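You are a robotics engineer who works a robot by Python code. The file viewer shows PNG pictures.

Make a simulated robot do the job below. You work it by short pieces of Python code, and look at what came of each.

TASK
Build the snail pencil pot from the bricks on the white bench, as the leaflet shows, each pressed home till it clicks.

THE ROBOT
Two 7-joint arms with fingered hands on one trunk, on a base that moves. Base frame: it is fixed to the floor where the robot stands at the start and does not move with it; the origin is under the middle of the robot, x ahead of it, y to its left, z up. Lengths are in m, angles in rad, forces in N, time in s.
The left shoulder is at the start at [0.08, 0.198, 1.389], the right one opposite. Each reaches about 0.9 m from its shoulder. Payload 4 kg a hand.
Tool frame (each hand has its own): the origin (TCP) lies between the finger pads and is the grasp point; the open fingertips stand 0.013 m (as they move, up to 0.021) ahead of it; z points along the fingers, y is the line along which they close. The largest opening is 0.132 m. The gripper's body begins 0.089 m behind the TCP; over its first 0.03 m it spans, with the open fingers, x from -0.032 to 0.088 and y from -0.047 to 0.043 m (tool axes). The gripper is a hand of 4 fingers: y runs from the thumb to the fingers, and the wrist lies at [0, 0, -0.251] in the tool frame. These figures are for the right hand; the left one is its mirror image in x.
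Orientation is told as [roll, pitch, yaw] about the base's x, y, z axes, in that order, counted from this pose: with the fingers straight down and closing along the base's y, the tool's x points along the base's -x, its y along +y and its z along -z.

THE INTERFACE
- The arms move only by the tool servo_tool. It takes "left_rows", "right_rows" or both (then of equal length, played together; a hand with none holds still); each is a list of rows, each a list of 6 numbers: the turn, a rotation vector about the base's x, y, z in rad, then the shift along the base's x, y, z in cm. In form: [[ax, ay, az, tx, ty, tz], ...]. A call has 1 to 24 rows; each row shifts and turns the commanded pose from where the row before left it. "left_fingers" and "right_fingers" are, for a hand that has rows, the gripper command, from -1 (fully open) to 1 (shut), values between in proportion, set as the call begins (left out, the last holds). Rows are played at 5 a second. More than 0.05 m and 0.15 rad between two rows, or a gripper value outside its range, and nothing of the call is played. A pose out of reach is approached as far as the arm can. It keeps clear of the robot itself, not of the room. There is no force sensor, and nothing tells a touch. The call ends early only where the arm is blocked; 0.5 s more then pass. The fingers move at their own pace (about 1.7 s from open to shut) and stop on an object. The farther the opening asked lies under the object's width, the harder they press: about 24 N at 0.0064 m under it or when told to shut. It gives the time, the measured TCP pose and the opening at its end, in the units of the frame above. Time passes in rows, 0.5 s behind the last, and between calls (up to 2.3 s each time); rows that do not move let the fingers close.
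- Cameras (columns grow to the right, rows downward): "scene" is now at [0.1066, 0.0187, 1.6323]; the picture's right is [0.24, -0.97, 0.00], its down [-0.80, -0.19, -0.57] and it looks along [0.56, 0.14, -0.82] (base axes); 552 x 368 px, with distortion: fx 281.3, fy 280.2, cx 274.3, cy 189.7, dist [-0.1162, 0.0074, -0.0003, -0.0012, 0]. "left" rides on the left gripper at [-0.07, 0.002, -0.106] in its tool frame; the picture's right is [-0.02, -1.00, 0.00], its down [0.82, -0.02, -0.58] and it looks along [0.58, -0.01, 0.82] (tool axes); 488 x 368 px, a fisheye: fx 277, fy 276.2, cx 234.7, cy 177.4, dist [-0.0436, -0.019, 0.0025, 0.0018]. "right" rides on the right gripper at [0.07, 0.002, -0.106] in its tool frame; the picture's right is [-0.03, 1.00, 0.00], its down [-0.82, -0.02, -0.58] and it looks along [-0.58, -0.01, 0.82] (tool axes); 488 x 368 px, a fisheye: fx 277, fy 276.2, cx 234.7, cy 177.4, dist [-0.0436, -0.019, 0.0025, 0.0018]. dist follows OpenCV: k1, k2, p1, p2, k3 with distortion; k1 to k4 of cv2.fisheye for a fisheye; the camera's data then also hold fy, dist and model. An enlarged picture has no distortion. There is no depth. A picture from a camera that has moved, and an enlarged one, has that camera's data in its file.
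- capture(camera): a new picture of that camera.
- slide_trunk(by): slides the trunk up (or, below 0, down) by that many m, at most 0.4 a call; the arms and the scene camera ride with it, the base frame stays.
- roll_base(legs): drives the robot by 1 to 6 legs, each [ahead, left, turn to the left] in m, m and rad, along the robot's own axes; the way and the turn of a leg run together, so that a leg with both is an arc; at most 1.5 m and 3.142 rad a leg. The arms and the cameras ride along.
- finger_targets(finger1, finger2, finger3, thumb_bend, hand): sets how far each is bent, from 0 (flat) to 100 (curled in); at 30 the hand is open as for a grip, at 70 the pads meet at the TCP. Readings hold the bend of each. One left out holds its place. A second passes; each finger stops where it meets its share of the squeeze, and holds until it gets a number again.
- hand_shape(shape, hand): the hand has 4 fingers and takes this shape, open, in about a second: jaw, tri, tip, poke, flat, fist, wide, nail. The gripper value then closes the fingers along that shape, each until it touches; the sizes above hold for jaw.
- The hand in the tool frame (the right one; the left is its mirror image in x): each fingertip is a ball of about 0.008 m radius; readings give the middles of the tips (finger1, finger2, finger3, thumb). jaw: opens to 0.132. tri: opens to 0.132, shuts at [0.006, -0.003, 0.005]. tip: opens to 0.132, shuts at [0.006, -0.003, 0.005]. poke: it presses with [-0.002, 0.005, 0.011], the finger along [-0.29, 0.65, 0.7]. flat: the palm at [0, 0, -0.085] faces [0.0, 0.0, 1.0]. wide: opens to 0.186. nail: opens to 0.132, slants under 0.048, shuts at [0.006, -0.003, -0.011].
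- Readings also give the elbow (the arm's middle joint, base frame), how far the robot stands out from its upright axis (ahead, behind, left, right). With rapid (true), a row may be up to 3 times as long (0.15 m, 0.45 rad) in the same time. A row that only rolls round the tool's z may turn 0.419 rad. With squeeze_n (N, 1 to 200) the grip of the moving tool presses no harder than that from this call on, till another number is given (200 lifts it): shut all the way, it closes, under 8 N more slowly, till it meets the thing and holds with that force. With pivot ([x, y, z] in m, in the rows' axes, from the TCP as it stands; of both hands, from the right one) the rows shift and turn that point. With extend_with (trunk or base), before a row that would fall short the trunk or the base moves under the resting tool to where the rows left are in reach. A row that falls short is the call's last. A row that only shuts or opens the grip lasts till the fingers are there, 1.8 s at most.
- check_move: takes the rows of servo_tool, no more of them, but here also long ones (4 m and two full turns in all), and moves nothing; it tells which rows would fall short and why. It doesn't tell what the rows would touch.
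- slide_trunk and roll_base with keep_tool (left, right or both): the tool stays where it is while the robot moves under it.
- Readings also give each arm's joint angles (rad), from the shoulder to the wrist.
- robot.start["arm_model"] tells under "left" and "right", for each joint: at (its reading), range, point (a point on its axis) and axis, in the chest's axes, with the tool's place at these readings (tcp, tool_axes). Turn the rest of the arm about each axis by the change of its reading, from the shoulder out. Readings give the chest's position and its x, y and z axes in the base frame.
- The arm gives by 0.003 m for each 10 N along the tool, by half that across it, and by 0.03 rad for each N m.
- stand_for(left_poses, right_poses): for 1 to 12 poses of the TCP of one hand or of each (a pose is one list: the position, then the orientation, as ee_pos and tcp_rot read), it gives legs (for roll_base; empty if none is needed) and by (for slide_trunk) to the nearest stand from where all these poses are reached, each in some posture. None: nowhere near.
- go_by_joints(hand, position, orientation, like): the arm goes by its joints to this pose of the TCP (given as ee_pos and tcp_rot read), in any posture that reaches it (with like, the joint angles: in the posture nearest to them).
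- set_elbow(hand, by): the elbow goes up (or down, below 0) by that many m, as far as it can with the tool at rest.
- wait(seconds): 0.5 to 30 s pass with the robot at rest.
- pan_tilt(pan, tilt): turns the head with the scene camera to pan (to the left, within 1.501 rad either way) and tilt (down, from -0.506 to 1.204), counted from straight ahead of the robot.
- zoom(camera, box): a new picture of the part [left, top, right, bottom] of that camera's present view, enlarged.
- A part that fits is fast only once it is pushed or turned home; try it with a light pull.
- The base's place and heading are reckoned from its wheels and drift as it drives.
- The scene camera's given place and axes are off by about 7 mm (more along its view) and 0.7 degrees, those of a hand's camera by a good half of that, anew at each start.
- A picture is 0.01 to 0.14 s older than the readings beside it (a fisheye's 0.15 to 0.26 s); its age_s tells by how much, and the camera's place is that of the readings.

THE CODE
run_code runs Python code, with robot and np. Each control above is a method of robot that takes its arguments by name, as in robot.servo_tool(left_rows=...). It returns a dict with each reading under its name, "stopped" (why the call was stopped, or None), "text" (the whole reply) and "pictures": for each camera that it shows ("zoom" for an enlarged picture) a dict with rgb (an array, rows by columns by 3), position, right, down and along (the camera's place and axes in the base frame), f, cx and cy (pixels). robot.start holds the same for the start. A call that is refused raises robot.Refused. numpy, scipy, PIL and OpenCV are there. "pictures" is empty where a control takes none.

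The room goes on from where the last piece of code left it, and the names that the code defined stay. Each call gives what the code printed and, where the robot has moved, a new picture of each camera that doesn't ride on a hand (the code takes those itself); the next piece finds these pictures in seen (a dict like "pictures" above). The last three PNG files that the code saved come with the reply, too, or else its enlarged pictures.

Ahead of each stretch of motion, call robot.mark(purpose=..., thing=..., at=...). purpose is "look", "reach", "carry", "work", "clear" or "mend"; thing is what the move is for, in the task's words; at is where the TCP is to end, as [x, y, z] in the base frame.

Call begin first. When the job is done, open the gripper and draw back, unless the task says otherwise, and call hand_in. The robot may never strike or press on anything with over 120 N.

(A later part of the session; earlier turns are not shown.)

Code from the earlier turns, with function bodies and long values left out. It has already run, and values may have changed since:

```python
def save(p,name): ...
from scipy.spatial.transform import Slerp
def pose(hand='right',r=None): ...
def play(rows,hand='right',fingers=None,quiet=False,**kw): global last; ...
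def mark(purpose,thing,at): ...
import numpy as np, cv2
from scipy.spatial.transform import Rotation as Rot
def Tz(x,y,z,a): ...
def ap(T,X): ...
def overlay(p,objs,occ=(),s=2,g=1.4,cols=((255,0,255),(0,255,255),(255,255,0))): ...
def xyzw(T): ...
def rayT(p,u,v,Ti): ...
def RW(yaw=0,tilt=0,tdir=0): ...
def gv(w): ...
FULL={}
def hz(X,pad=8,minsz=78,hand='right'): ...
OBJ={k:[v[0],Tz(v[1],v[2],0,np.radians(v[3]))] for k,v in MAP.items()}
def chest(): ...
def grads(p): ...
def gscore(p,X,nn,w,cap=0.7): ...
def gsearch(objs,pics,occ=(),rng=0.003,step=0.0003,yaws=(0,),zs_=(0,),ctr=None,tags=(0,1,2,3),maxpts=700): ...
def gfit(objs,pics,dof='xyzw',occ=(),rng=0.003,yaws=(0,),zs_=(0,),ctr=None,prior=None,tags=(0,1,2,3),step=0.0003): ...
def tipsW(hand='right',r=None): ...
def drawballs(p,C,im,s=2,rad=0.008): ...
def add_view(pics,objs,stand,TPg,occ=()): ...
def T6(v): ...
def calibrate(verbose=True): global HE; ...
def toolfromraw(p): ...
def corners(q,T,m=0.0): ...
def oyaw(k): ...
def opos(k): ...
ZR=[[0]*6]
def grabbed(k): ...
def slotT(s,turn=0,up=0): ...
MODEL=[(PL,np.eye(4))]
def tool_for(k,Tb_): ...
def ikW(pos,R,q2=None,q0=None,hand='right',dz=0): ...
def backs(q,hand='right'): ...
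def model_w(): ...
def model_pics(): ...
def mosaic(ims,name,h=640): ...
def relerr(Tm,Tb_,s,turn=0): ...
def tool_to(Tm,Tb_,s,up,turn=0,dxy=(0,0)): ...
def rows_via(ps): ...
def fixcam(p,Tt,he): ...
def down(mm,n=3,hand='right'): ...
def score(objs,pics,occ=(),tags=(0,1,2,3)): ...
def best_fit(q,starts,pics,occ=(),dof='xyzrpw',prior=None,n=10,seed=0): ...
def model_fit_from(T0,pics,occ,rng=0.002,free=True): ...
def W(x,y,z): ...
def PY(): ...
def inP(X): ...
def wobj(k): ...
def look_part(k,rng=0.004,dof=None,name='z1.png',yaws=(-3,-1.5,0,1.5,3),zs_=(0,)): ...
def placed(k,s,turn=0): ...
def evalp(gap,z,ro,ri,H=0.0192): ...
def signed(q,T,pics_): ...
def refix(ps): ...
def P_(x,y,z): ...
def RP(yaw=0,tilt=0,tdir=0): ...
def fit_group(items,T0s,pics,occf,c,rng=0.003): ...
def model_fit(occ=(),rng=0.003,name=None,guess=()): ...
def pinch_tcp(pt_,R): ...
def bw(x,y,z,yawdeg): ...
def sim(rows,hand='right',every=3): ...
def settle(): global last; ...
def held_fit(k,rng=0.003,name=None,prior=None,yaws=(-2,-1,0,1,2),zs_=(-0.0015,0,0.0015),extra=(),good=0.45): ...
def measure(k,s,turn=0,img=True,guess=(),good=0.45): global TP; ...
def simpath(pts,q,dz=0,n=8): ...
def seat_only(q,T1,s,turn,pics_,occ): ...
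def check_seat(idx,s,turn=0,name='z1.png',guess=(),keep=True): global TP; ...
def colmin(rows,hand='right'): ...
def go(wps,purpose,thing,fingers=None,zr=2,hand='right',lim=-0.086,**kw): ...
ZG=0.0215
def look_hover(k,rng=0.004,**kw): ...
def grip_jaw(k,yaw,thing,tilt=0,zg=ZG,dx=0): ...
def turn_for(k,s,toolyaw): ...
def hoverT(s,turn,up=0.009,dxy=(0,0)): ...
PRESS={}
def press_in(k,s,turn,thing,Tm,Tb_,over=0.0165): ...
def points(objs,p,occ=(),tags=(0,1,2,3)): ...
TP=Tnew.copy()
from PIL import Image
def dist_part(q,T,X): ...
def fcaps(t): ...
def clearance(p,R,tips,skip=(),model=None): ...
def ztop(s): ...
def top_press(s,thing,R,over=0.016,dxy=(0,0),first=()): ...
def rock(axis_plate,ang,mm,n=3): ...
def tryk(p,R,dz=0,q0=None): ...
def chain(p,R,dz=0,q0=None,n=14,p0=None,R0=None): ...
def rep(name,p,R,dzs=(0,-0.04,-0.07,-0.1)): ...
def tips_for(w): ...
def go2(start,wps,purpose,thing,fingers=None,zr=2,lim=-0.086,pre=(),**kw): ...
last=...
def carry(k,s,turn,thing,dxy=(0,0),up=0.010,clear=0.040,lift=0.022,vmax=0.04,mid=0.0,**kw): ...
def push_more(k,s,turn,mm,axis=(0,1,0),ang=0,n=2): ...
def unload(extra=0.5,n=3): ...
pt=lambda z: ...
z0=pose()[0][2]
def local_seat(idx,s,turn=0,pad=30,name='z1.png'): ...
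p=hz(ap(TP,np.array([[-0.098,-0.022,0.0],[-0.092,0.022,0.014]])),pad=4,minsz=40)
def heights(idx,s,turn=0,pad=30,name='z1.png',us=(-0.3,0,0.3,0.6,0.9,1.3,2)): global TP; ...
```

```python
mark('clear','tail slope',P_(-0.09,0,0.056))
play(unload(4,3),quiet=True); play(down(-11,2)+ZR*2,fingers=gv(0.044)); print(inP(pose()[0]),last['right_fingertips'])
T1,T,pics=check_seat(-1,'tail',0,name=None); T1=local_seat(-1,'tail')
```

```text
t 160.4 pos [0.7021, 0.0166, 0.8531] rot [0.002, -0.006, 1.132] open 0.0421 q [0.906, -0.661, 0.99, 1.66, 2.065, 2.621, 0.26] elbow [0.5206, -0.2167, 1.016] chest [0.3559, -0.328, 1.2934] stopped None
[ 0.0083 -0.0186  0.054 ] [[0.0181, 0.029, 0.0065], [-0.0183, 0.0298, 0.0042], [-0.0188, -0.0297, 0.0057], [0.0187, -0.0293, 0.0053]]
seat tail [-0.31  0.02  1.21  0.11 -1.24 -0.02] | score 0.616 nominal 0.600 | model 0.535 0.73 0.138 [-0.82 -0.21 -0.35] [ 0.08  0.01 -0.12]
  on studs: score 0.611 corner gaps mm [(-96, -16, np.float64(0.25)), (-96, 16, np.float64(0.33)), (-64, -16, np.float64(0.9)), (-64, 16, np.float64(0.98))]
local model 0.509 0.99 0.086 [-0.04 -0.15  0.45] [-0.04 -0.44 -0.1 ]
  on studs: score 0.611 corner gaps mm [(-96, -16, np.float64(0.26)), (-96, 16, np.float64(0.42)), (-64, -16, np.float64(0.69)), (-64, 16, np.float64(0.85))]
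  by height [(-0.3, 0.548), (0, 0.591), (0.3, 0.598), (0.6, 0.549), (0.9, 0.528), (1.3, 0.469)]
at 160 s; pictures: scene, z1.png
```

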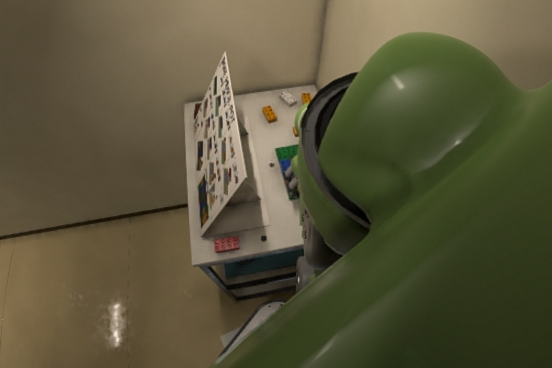

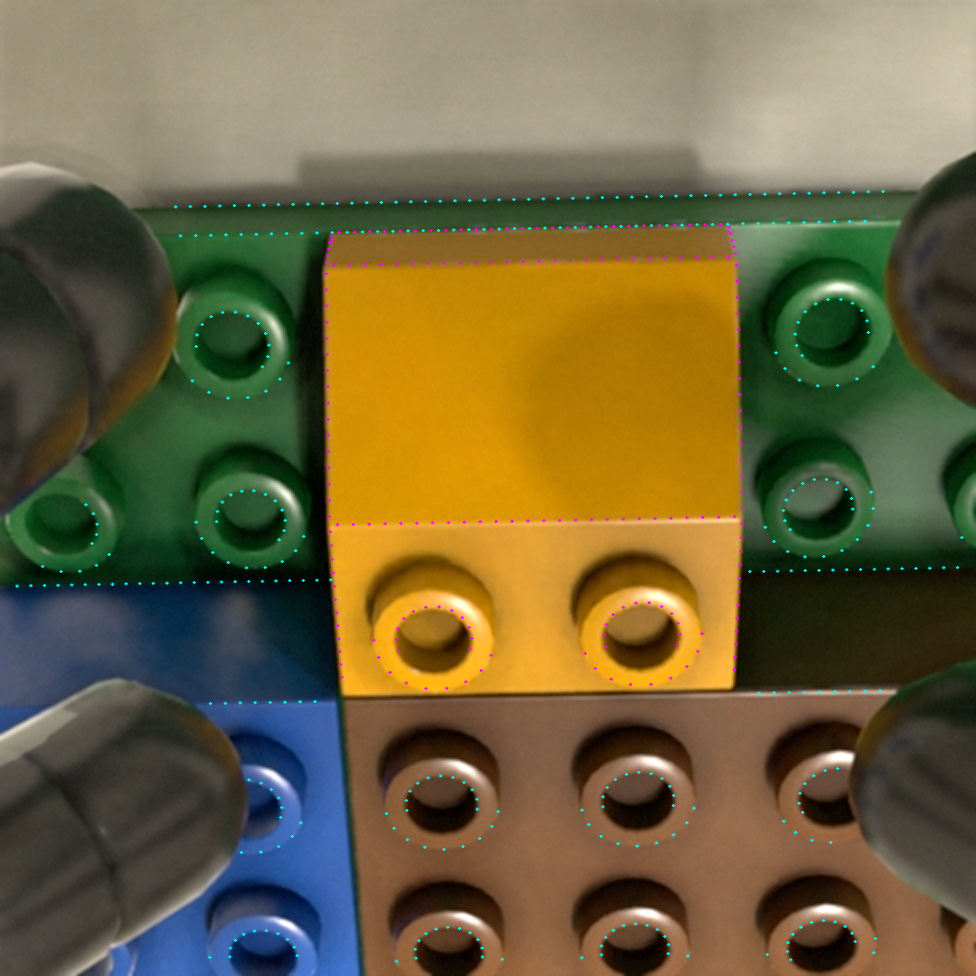

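```python
NAMES=['plate','B','A','D','C','tail']
def scan_all(idxs=None,us=(-0.6,-0.3,0,0.3,0.6,0.9,1.3)):
    pics=model_pics(); c=pose()[0]*[1,1,0]+[0,0,TP[2,3]]
    for idx in idxs or range(1,len(MODEL)):
        q,Tn=MODEL[idx]; others=[m for j,m in enumerate(MODEL) if j!=idx]
        sm,T1,i2=fit_group(others,[TP],pics,lambda T:[(q,T@Tn)],c); occ=[(a_,T1@b_) for a_,b_ in others]
        sc_=[score([(q,T1@Tz(0,0,u/1000,0)@Tn)],pics,occ) for u in us]; i=int(np.clip(np.argmax(sc_),1,len(us)-2)); co=np.polyfit(us[i-1:i+2],sc_[i-1:i+2],2)
        print(NAMES[idx],'peak %.2f mm'%(-co[1]/2/co[0]),np.round(sc_,3))
scan_all()
pics=model_pics(); c=pose()[0]*[1,1,0]+[0,0,TP[2,3]]
sm,T1,i2=fit_group(MODEL[:1],[TP],pics,lambda T:[(q,T@Tn) for q,Tn in MODEL[1:]],c); print(sm,i2['n'],i2['rms'])
for idx in range(1,len(MODEL)):
    q,Tn=MODEL[idx]; occ=[(a_,T1@b_) for j,(a_,b_) in enumerate(MODEL) if j!=idx]
    print(NAMES[idx],[(u,float(round(score([(q,T1@Tz(0,0,u/1000,0)@Tn)],pics,occ),3))) for u in (-0.6,-0.3,0,0.3,0.6,0.9)])
```

```text
B peak -0.04 mm [0.539 0.571 0.583 0.564 0.513 0.446 0.36 ]
A peak -0.22 mm [0.517 0.553 0.543 0.505 0.461 0.383 0.3  ]
D peak -0.21 mm [0.516 0.556 0.546 0.496 0.423 0.334 0.214]
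C peak -0.24 mm [0.512 0.541 0.529 0.511 0.46  0.413 0.355]
tail peak -0.08 mm [0.583 0.609 0.615 0.597 0.574 0.561 0.517]
0.5687496342515164 710 0.113
B [(-0.6, 0.539), (-0.3, 0.572), (0, 0.587), (0.3, 0.569), (0.6, 0.522), (0.9, 0.454)]
A [(-0.6, 0.501), (-0.3, 0.546), (0, 0.546), (0.3, 0.513), (0.6, 0.468), (0.9, 0.407)]
D [(-0.6, 0.523), (-0.3, 0.569), (0, 0.566), (0.3, 0.53), (0.6, 0.464), (0.9, 0.38)]
C [(-0.6, 0.507), (-0.3, 0.543), (0, 0.539), (0.3, 0.533), (0.6, 0.497), (0.9, 0.453)]
tail [(-0.6, 0.565), (-0.3, 0.597), (0, 0.609), (0.3, 0.596), (0.6, 0.571), (0.9, 0.559)]
at 160 s; pictures: 530_zoom.png, 531_zoom.png, 532_zoom.png
```

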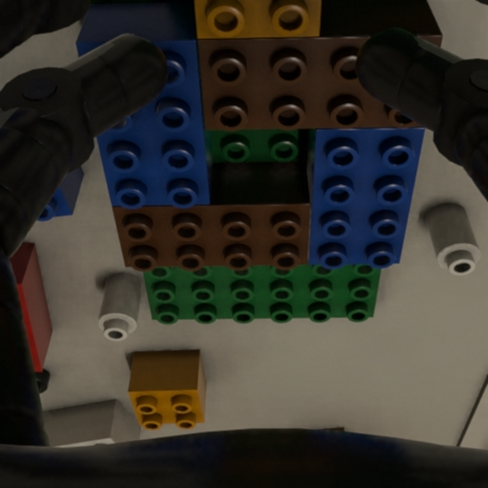

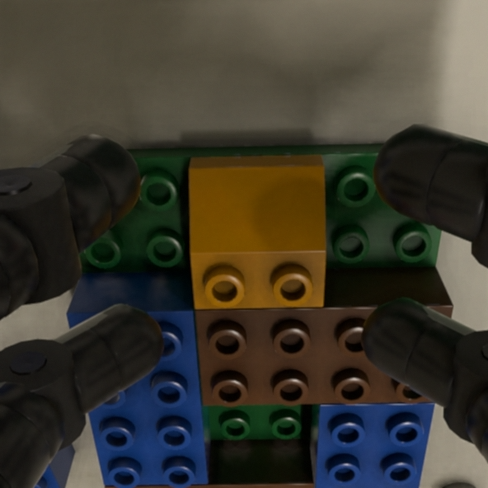

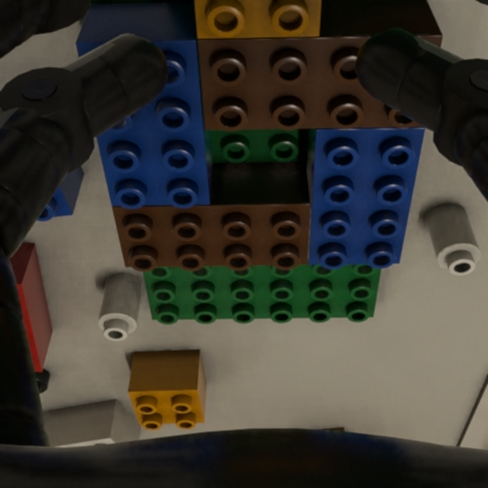

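```python
def grip_pose(k,yaw,tilt=0,zg=ZG,dx=0,tdir=None):
    o=opos(k); R=RW(yaw,tilt,yaw if tdir is None else tdir); return W(o[0]+dx*np.cos(yaw),o[1]+dx*np.sin(yaw),o[2]+zg-0.005)-R@np.array([0,0,0.005]),R
def approach(k,yaw,thing,tilt=0,dx=0,tdir=None,zt=0.066,fingers=None,hover=0.032,w=0.044,**kw):
    g,R=grip_pose(k,yaw,tilt,dx=dx,tdir=tdir); print('clear',clearance(g,R,tips_for(w),skip=(k,)))
    p0,R0=pose(); ph=g+[0,0,hover]; Rs=Slerp([0,1],Rot.from_matrix([R0,R])); z=max(W(0,0,zt)[2],ph[2])
    def at(f,z): p=p0*(1-f)+ph*f; p[2]=z; return p
    q_,e1,e2=chain(g,R); print('grip reach err',round(e1,4),q_.round(2))
    return go([(at(0.15,max(z,p0[2])),Rs(0.12).as_matrix()),(at(0.75,z),Rs(0.8).as_matrix()),(ph,R)],'reach',thing,fingers=fingers,**kw)
k='orange1'; yw=oyaw(k)
if approach(k,yw,'neck brick',tilt=np.radians(3)):
    look_hover(k)
```

```text
clear [('f1', 'o22', np.float64(99.8)), ('f2', 'brown4', np.float64(85.6)), ('f3', 'white2', np.float64(31.5)), ('th', 'white2', np.float64(43.5))]
grip reach err 0.0 [0.73 0.91 0.07 0.53 2.61 1.76 0.81]
rows 9 col -0.071 ikerr 0.0000 every row is in reach
t 163.7 pos [0.8122, 0.3301, 0.8533] rot [-0.002, -0.049, 1.309] open 0.0425 q [0.73, 0.831, 0.171, 0.637, 2.524, 1.936, 0.716] elbow [0.6616, 0.0455, 1.1197] chest [0.3566, -0.3259, 1.2935] stopped None
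orange1 s 0.526 inl 1.0 moved [0.69 0.1  0.81 0.   0.   0.2 ] [ 0.3406  0.0211  0.0009 11.014 ]
  free [ 0.03 -0.06 -0.12 -0.28 -0.06  0.01]
at 164 s; pictures: scene, z1.png
```

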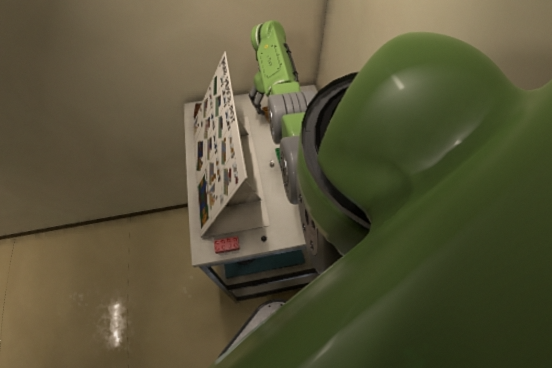

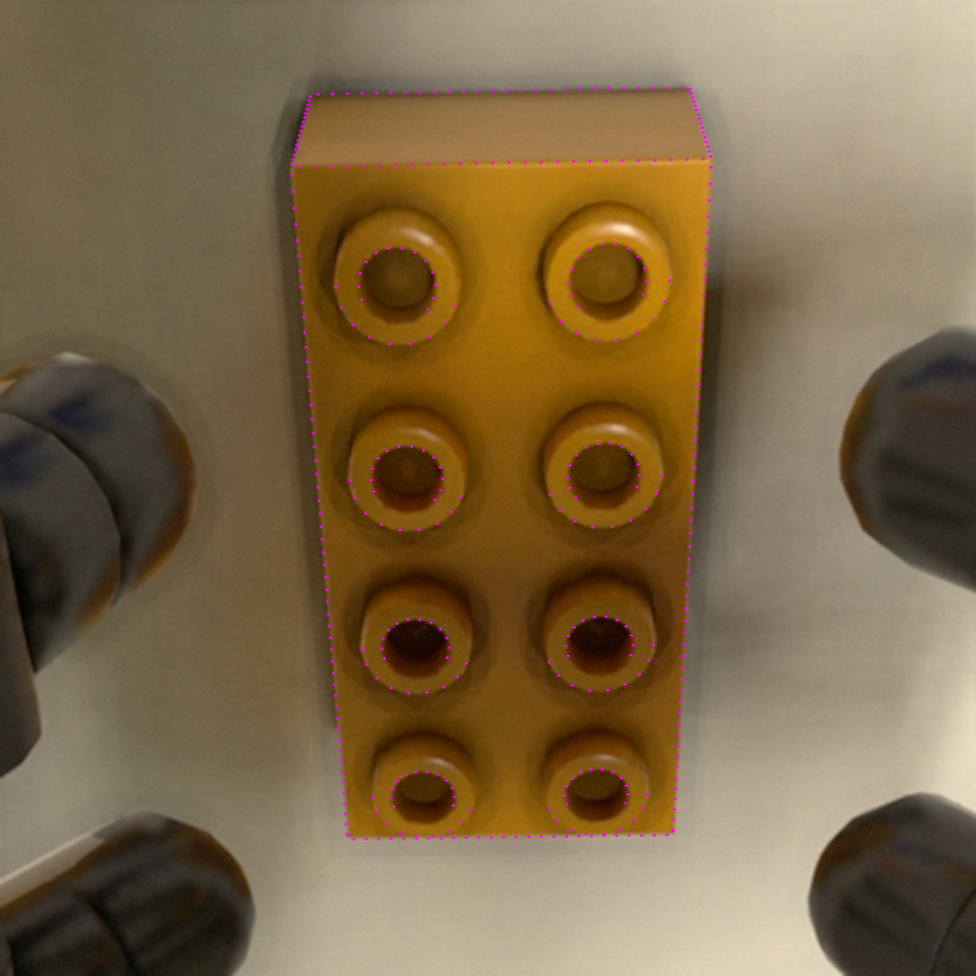

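```python
if grip_jaw(k,oyaw(k),'neck brick',tilt=np.radians(2.5),zg=0.0207):
    s='neck'; turn=turn_for(k,s,0); print(turn)
    Tm,Tb_,pics=carry(k,s,turn,'neck brick',dxy=(0.005,0),clear=0.028)
```

```text
rows 3 col 0.085 ikerr 0.0000 every row is in reach
t 164.7 pos [0.8143, 0.3329, 0.8189] rot [-0.004, -0.043, 1.298] open 0.0425 q [0.728, 0.927, 0.04, 0.541, 2.604, 1.763, 0.806] elbow [0.6666, 0.0545, 1.1256] chest [0.3566, -0.3257, 1.2935] stopped None
opening 0.0256 [[0.0183, 0.0221, 0.0052], [-0.0174, 0.0209, 0.0057], [-0.0173, -0.0207, 0.005], [0.0178, -0.0205, 0.0049]]
held orange1 s 0.538 inl 0.98 rms 0.103 | in tool mm [ 0.82  0.58 20.33] tilt 0.64
0
[[0.342, 0.021, 0.042], [0.321, 0.017, 0.06], [0.264, 0.004, 0.065], [0.195, -0.01, 0.063], [0.169, -0.016, 0.052], [0.167, -0.016, 0.037]]
rows 7 col -0.015 ikerr 0.0000 every row is in reach
t 168.4 pos [0.7691, 0.1612, 0.8378] rot [-0.008, -0.055, 1.149] open 0.0258 q [0.82, -0.026, 0.667, 1.3, 2.225, 2.414, 0.492] elbow [0.5979, -0.1003, 1.0128] chest [0.3562, -0.3263, 1.2942] stopped None
held orange1 s 0.627 inl 0.98 rms 0.096 | in tool mm [ 0.44  0.82 19.54] tilt 1.09
model s 0.534 n 1090 inl 0.96 rms 0.135 moved [-0.75 -0.32 -0.38] [0.05 0.13 0.13]
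off slot (plate axes) mm,deg [ 6.31  1.55 13.52 -0.44 -1.15  0.12]
at 168 s; pictures: scene, z1.png, z2.png
```

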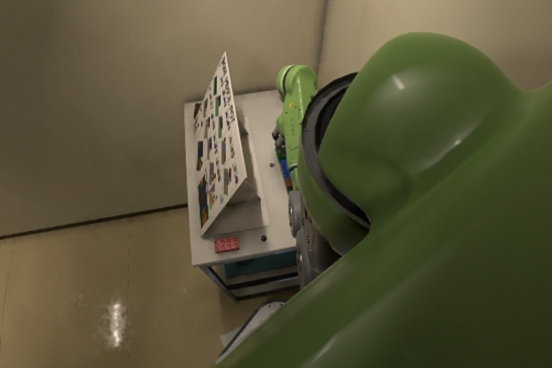

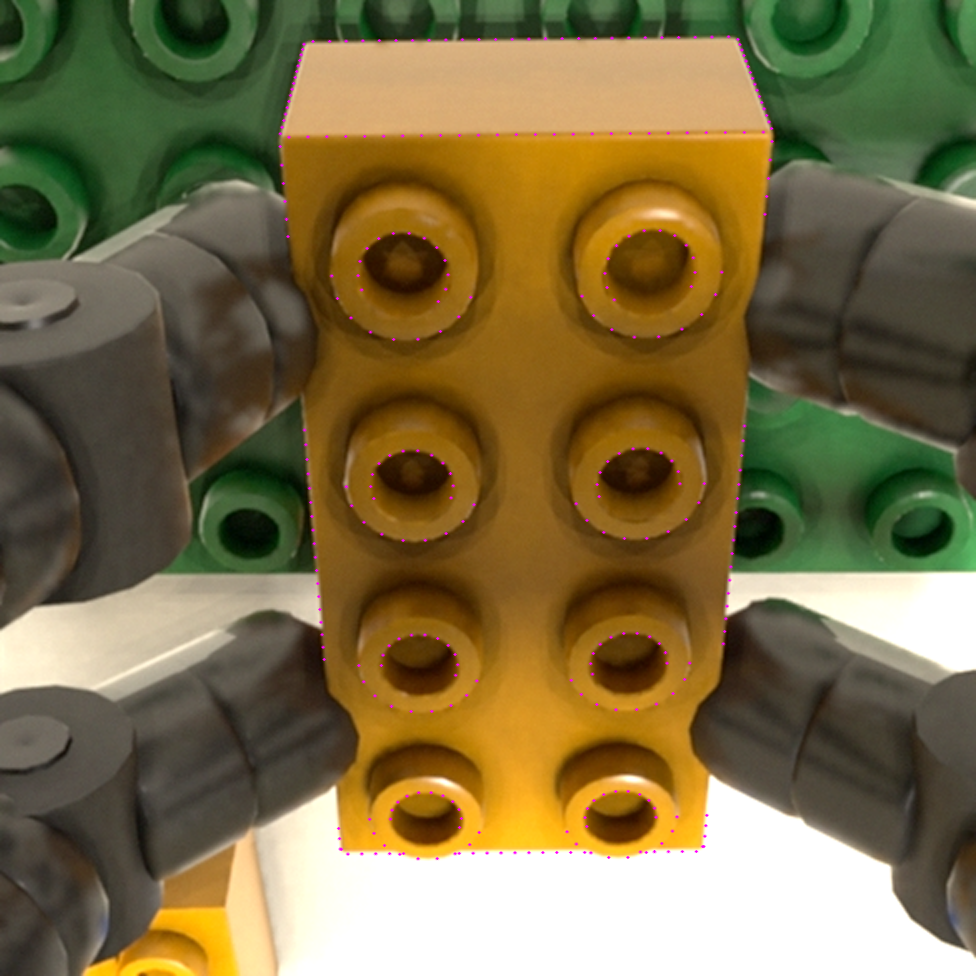

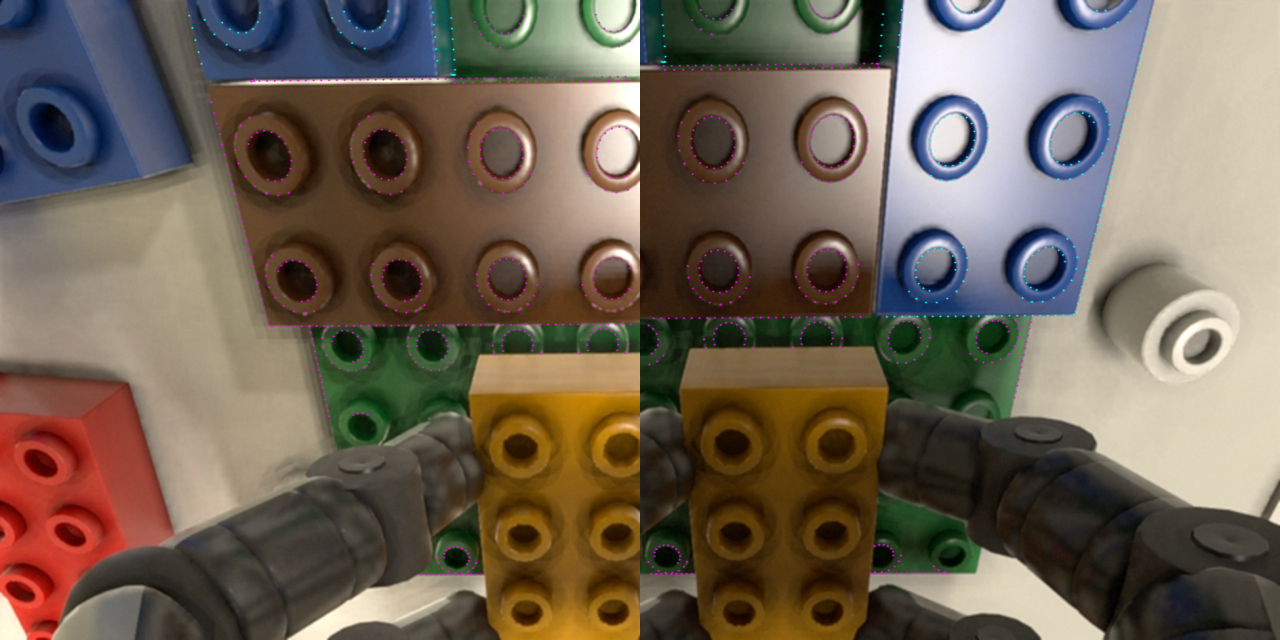

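```python
Tm,Tb_=press_in(k,s,turn,'neck brick',Tm,Tb_,over=0.0195)
```

```text
t 170.7 pos [0.7686, 0.1553, 0.8248] rot [-0.009, -0.042, 1.146] open 0.028 q [0.827, -0.002, 0.613, 1.283, 2.258, 2.36, 0.524] elbow [0.5985, -0.0987, 1.0075] chest [0.3506, -0.3322, 1.2943] stopped None
load about 67 N [[0.0175, 0.0212, 0.0041], [-0.0181, 0.0205, 0.0047], [-0.0183, -0.0197, 0.0034], [0.0191, -0.0191, 0.0043]]
held orange1 s 0.613 inl 0.99 rms 0.082 | in tool mm [ 1.26  1.01 17.77] tilt 0.9
model s 0.533 n 928 inl 0.98 rms 0.119 moved [ 0.28 -0.09  0.88] [ 0.02 -0.06 -0.15]
off slot (plate axes) mm,deg [-0.62 -0.07  0.75 -0.05  0.96 -0.11]
  on studs: score 0.602 corner gaps mm [(32, -16, np.float64(0.24)), (32, 16, np.float64(0.32)), (96, -16, np.float64(-0.29)), (96, 16, np.float64(-0.21))]
at 171 s; pictures: scene, z1.png, z2.png
```

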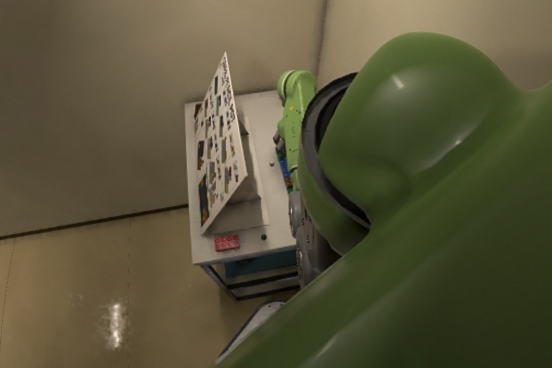

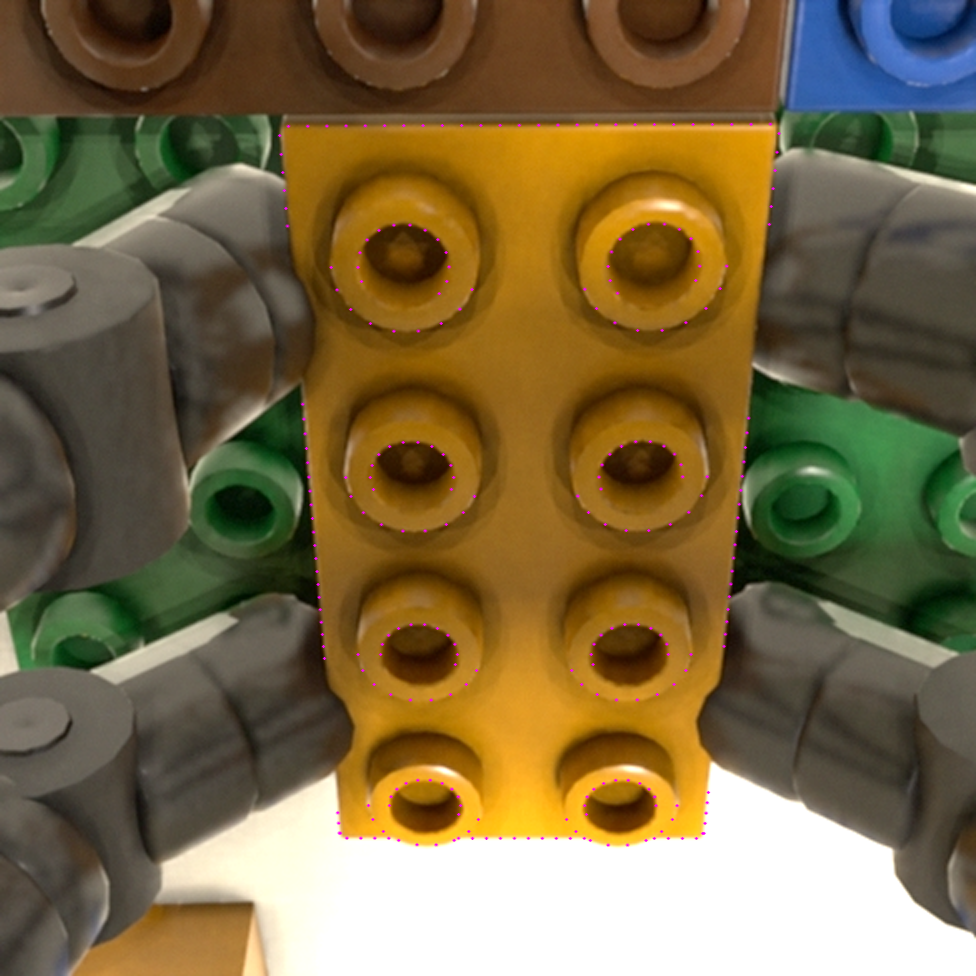

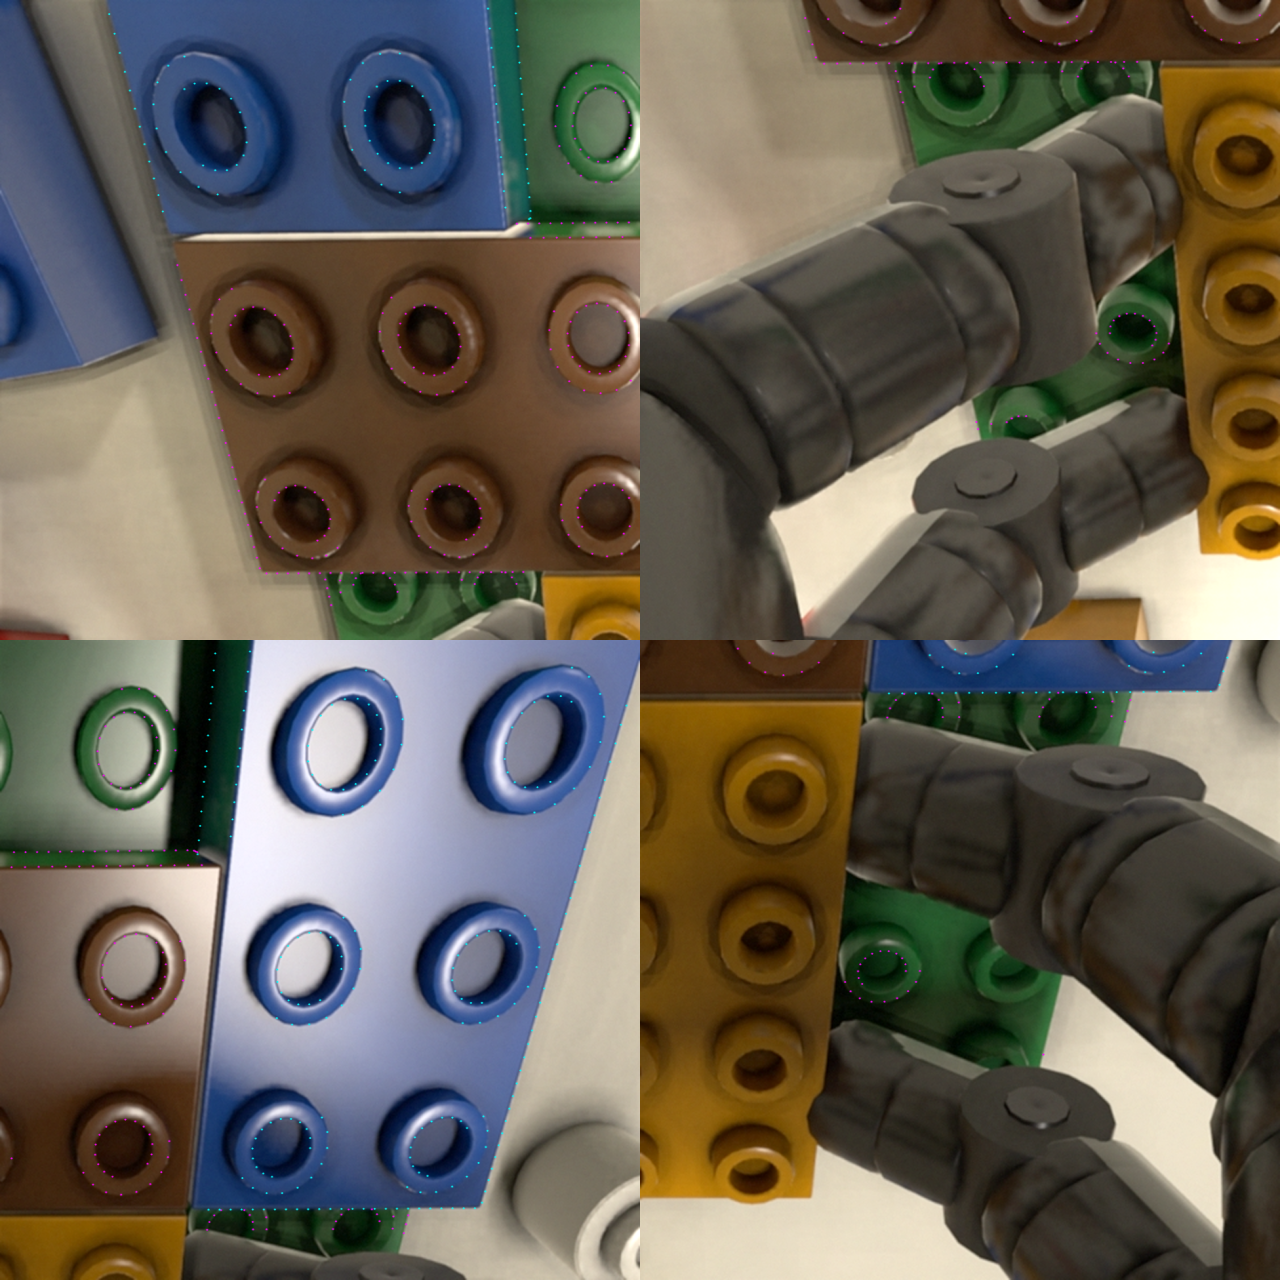

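```python
def release(k,s,turn,thing,w=0.040,up=0.030):
    p0,R0=pose(); mark('clear',thing,p0+[0,0,up])
    play(unload(1.0,3),quiet=True); play(ZR,fingers=gv(w),quiet=True); t=np.array(last['right_fingertips']); print('tips y',t[:,1])
    if np.abs(t[:,1]).min()<0.0242: settle(); print('tips y',np.array(last['right_fingertips'])[:,1])
    placed(k,s,turn); NAMES.append(s)
    play(down(-up*1000*0.35,1)+down(-up*1000*0.65,1)+ZR*2); print(inP(pose()[0]))
release(k,s,turn,'neck brick',w=0.042,up=0.028)
T1,T,pics=check_seat(-1,s,turn); scan_all([len(MODEL)-1])
```

```text
tips y [ 0.0301  0.0291 -0.0293 -0.0291]
t 174.0 pos [0.7675, 0.1537, 0.8541] rot [-0.001, -0.031, 1.146] open 0.0423 q [0.827, -0.047, 0.737, 1.281, 2.149, 2.517, 0.41] elbow [0.5986, -0.0964, 1.0196] chest [0.3552, -0.3266, 1.2945] stopped None
[ 0.1602 -0.0165  0.055 ]
seat neck [-0.81  0.    1.16  0.02  1.03  0.02] | score 0.611 nominal 0.579 | model 0.541 0.98 0.116 [-2.02 -0.43  1.51] [0.14 0.37 0.2 ]
  on studs: score 0.602 corner gaps mm [(32, -16, np.float64(0.35)), (32, 16, np.float64(0.32)), (96, -16, np.float64(-0.05)), (96, 16, np.float64(-0.09))]
neck peak 0.33 mm [0.477 0.523 0.57  0.598 0.578 0.521 0.452]
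at 174 s; pictures: scene, z1.png
```

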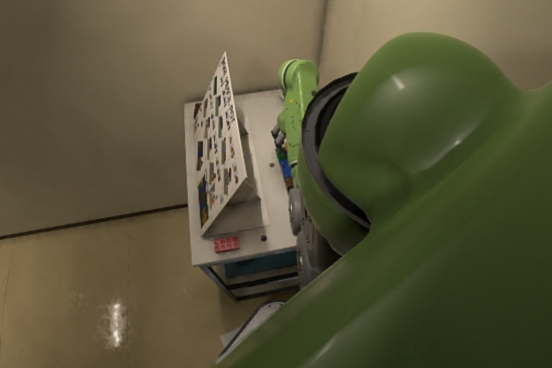

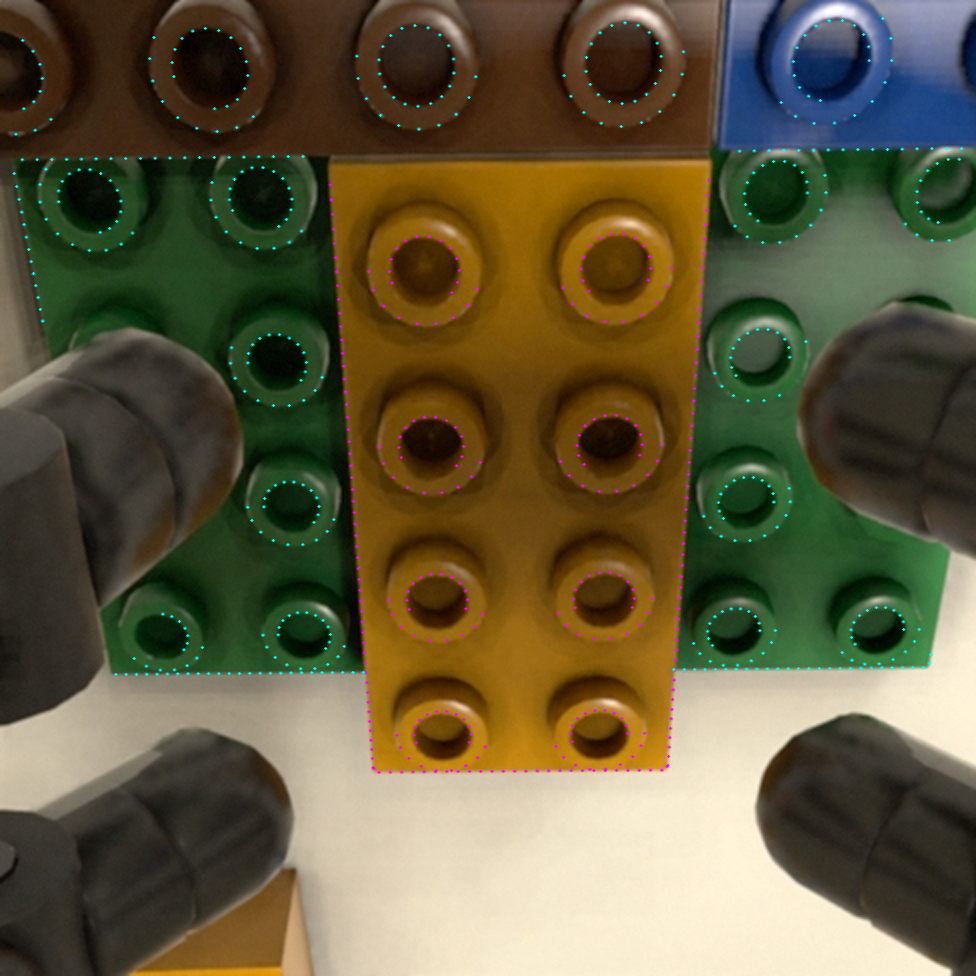

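```python
k='white1'; OBJ[k][1][2,3]=0.0005; yw=oyaw(k)-np.pi
if approach(k,yw,'white brick'):
    look_hover(k)
    for k_ in ['dot2','o22']: look_part(k_,name=None,dof='xy' if k_=='dot2' else 'xyw')
    Image.fromarray(FULL[('right',last['time'])]['rgb']).resize((976,736)).save('r.png')
```

```text
clear [('f1', 'orange2', np.float64(19.8)), ('f2', 'orange2', np.float64(1.3)), ('f3', 'dot2', np.float64(15.1)), ('th', 'dot2', np.float64(12.4))]
grip reach err 0.0 [0.96 0.86 0.04 0.68 2.52 1.91 1.94]
rows 11 col -0.010 ikerr 0.0000 every row is in reach
t 177.4 pos [0.9187, 0.236, 0.854] rot [0.001, -0.006, -0.146] open 0.0423 q [0.96, 0.822, 0.084, 0.785, 2.435, 2.077, 1.859] elbow [0.7132, 0.0041, 1.1042] chest [0.3564, -0.3253, 1.2942] stopped None
white1 s 0.543 inl 0.97 moved [ 0.81  0.42  2.1   0.    0.   -0.12] [  0.3004  -0.1154   0.0026 108.1929]
  free [ 0.15 -0.02 -0.1  -0.02 -0.27  0.  ]
dot2 s 0.587 inl 1.0 moved [-0.34 -1.04  0.    0.    0.    0.  ] [ 0.2503 -0.1285  0.      0.    ]
  free [-0.2   0.25  0.69  0.    0.    0.  ]
o22 s 0.439 inl 0.88 moved [0.47 0.07 0.   0.   0.   0.39] [ 0.2445 -0.0602  0.      3.5036]
  free [-0.19  0.35  1.9  -0.51  0.25 -0.11]
at 177 s; pictures: scene, z1.png, r.png
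```

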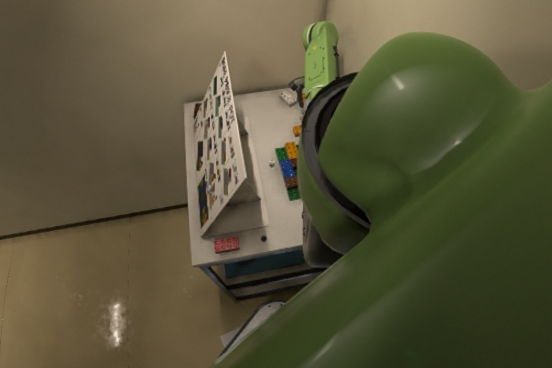

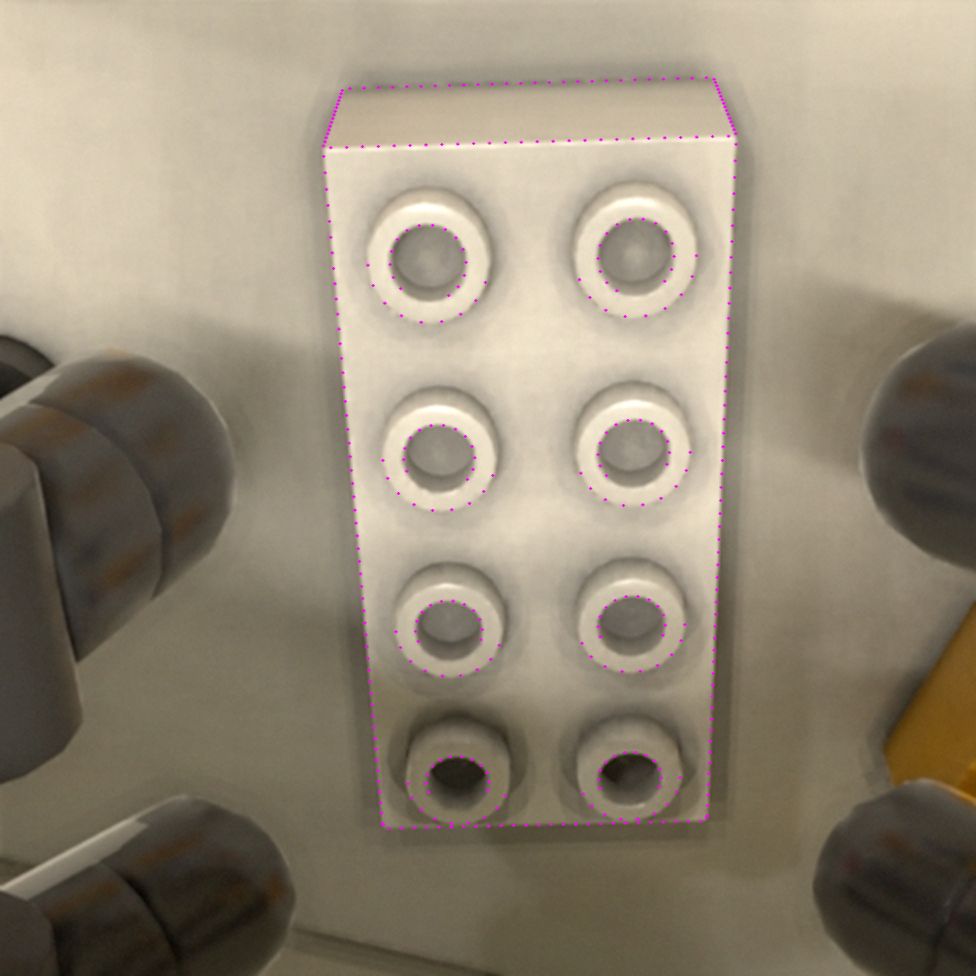

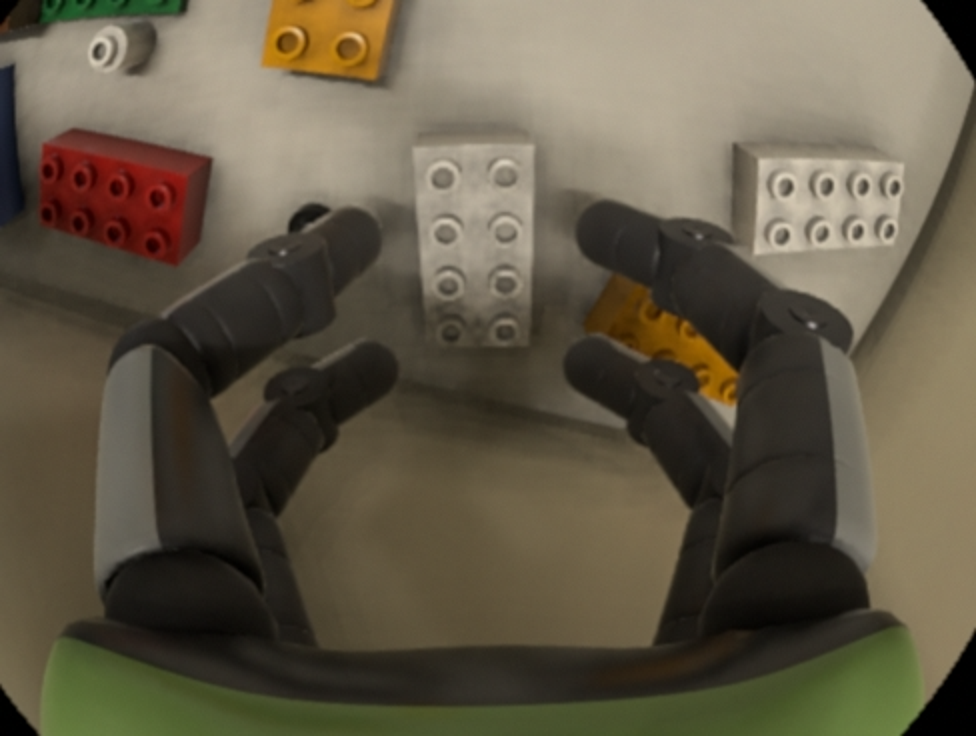

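```python
def grip(k,yaw,thing,tilt=0,zg=ZG,dx=0,tdir=None,pre=None,fingers=1):
    g,R=grip_pose(k,yaw,tilt,zg,dx,tdir); p0=pose()[0]
    if not go([(g+[0,0,min(0.014,(p0[2]-g[2])/2)],R),(g,R)],'reach',thing,zr=0,vmax=0.016,fingers=pre): return False
    play(ZR,fingers=fingers,quiet=True); print('opening',last['right_opening'],last['right_fingertips']); grabbed(k); held_fit(k,name='z3.png'); return True
yw=oyaw(k)-np.pi
print(clearance(*grip_pose(k,yw),tips_for(0.0385),skip=(k,)))
if grip(k,yw,'white brick',pre=gv(0.0385)):
    s='F'; turn=turn_for(k,s,-90); print(turn)
    Tm,Tb_,pics=carry(k,s,turn,'white brick',up=0.009,clear=0.020)
```

```text
[('f1', 'orange2', np.float64(20.5)), ('f2', 'orange2', np.float64(3.6)), ('f3', 'dot2', np.float64(19.2)), ('th', 'dot2', np.float64(16.1))]
rows 2 col 0.062 ikerr 0.0000 every row is in reach
t 178.3 pos [0.9169, 0.2355, 0.8224] rot [0.0, 0.006, -0.135] open 0.0372 q [0.962, 0.866, 0.007, 0.716, 2.519, 1.936, 1.925] elbow [0.7143, 0.0049, 1.1037] chest [0.3566, -0.3251, 1.2942] stopped None
opening 0.0279 [[0.0181, 0.0205, 0.0034], [-0.0177, 0.0215, 0.004], [-0.0182, -0.0197, 0.0041], [0.0183, -0.0202, 0.0039]]
held white1 s 0.554 inl 0.98 rms 0.064 | in tool mm [-1.36  0.53 20.92] tilt 0.49
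0
[[0.3, -0.114, 0.046], [0.277, -0.101, 0.064], [0.215, -0.063, 0.071], [0.14, -0.017, 0.069], [0.111, -0.0, 0.063], [0.111, -0.0, 0.055]]
rows 8 col -0.030 ikerr 0.0000 every row is in reach
t 181.8 pos [0.7295, 0.1184, 0.8551] rot [-0.002, 0.012, -0.428] open 0.0279 q [0.805, -0.124, 0.623, 1.552, 1.888, 2.833, 1.738] elbow [0.5807, -0.1278, 0.9965] chest [0.3556, -0.327, 1.2929] stopped None
held white1 s 0.673 inl 1.0 rms 0.062 | in tool mm [-1.27  0.52 20.77] tilt 0.19
model s 0.470 n 1011 inl 0.9 rms 0.135 moved [1.64 0.63 0.54] [-0.04  0.02 -0.11]
off slot (plate axes) mm,deg [-1.25  1.51  9.31  0.12  0.16 -0.24]
at 182 s; pictures: scene, z3.png, z1.png, z2.png
```

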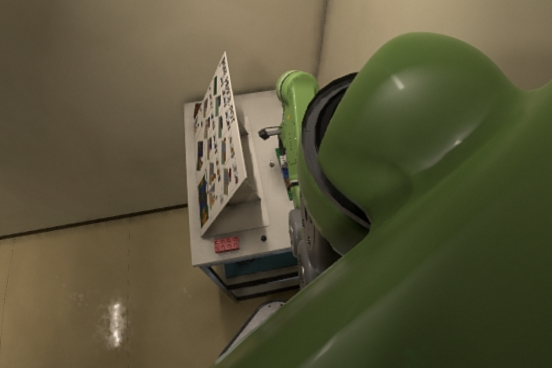

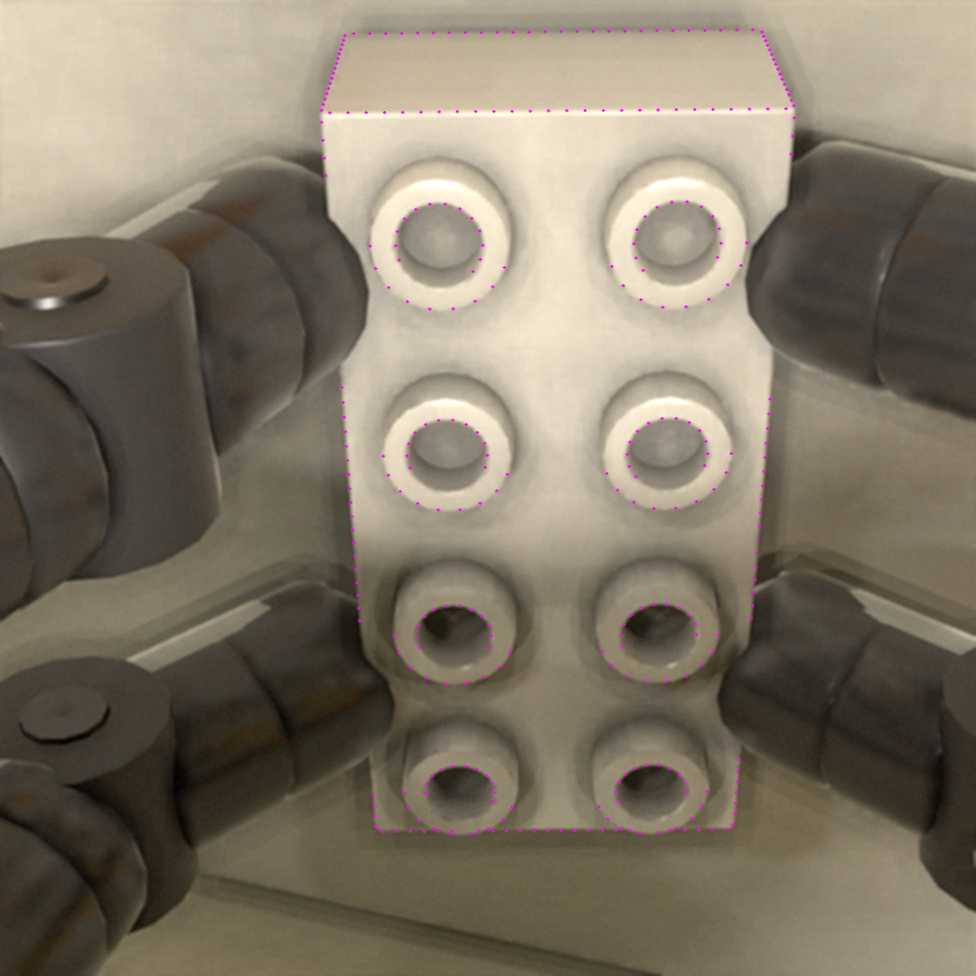

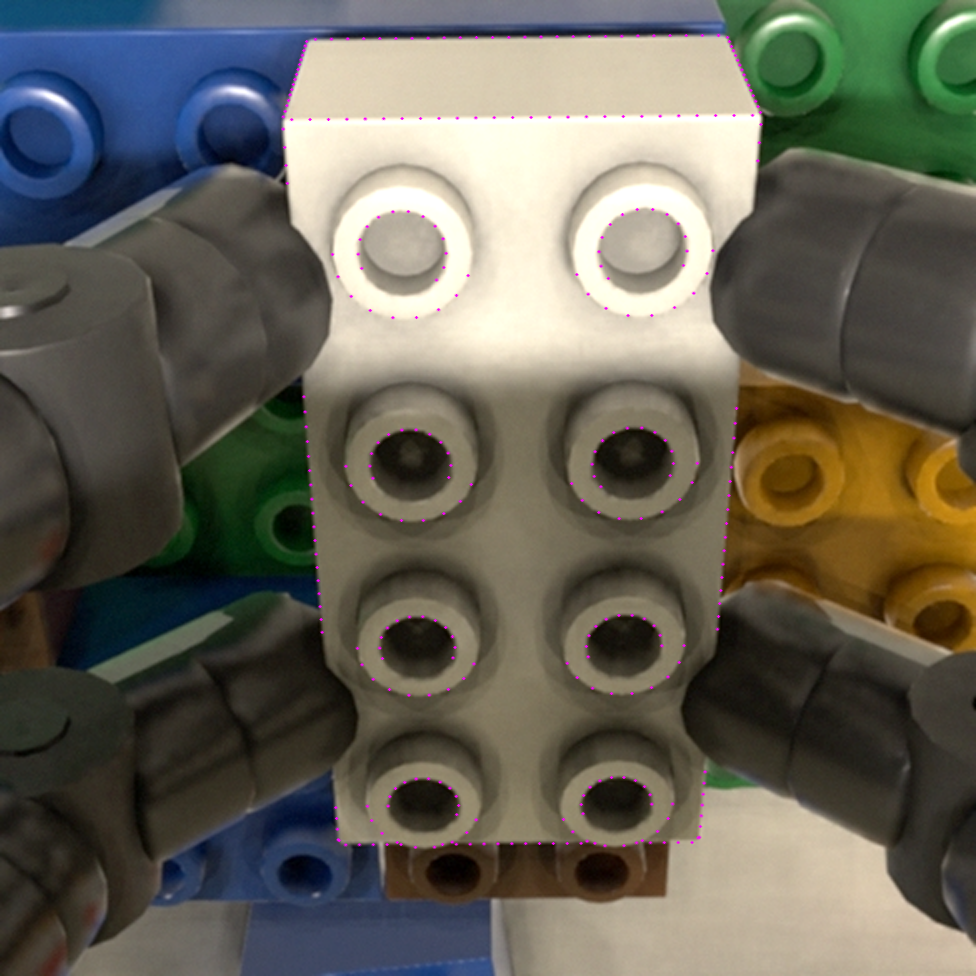

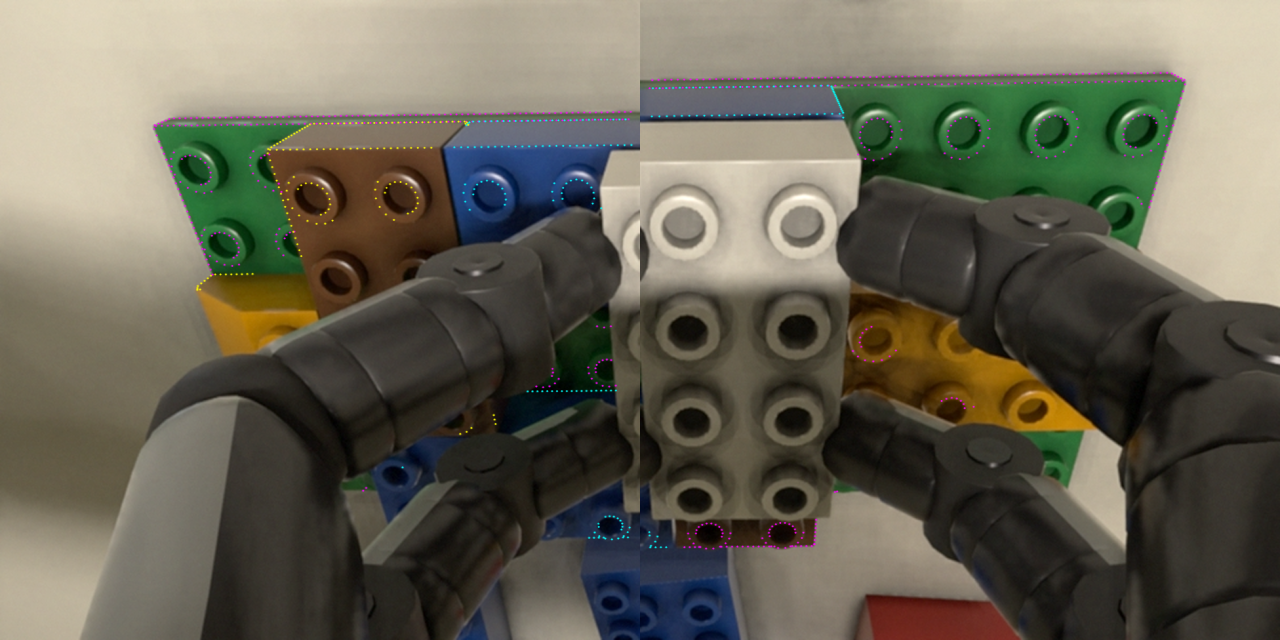

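```python
Tm,Tb_=press_in(k,s,turn,'white brick',Tm,Tb_,over=0.0190)
```

```text
t 184.1 pos [0.7316, 0.1178, 0.8425] rot [0.017, 0.012, -0.419] open 0.0302 q [0.812, -0.082, 0.524, 1.571, 2.037, 2.669, 1.871] elbow [0.5795, -0.1257, 0.994] chest [0.3514, -0.3323, 1.2973] stopped None
load about 52 N [[0.0181, 0.0205, 0.0034], [-0.0185, 0.0199, 0.0034], [-0.0175, -0.0214, 0.0028], [0.0183, -0.0202, 0.0039]]
held white1 s 0.651 inl 0.99 rms 0.065 | in tool mm [-1.28 -0.05 18.52] tilt 0.04
model s 0.478 n 991 inl 0.93 rms 0.132 moved [-1.18 -0.74 -0.96] [ 0.07 -0.16  0.04]
off slot (plate axes) mm,deg [ 0.17  0.09  0.39 -0.09  0.13 -0.  ]
  on studs: score 0.644 corner gaps mm [(32, -16, np.float64(0.26)), (0, -16, np.float64(0.62)), (32, 48, np.float64(0.03)), (0, 48, np.float64(0.38))]
at 184 s; pictures: scene, z1.png, z2.png
```

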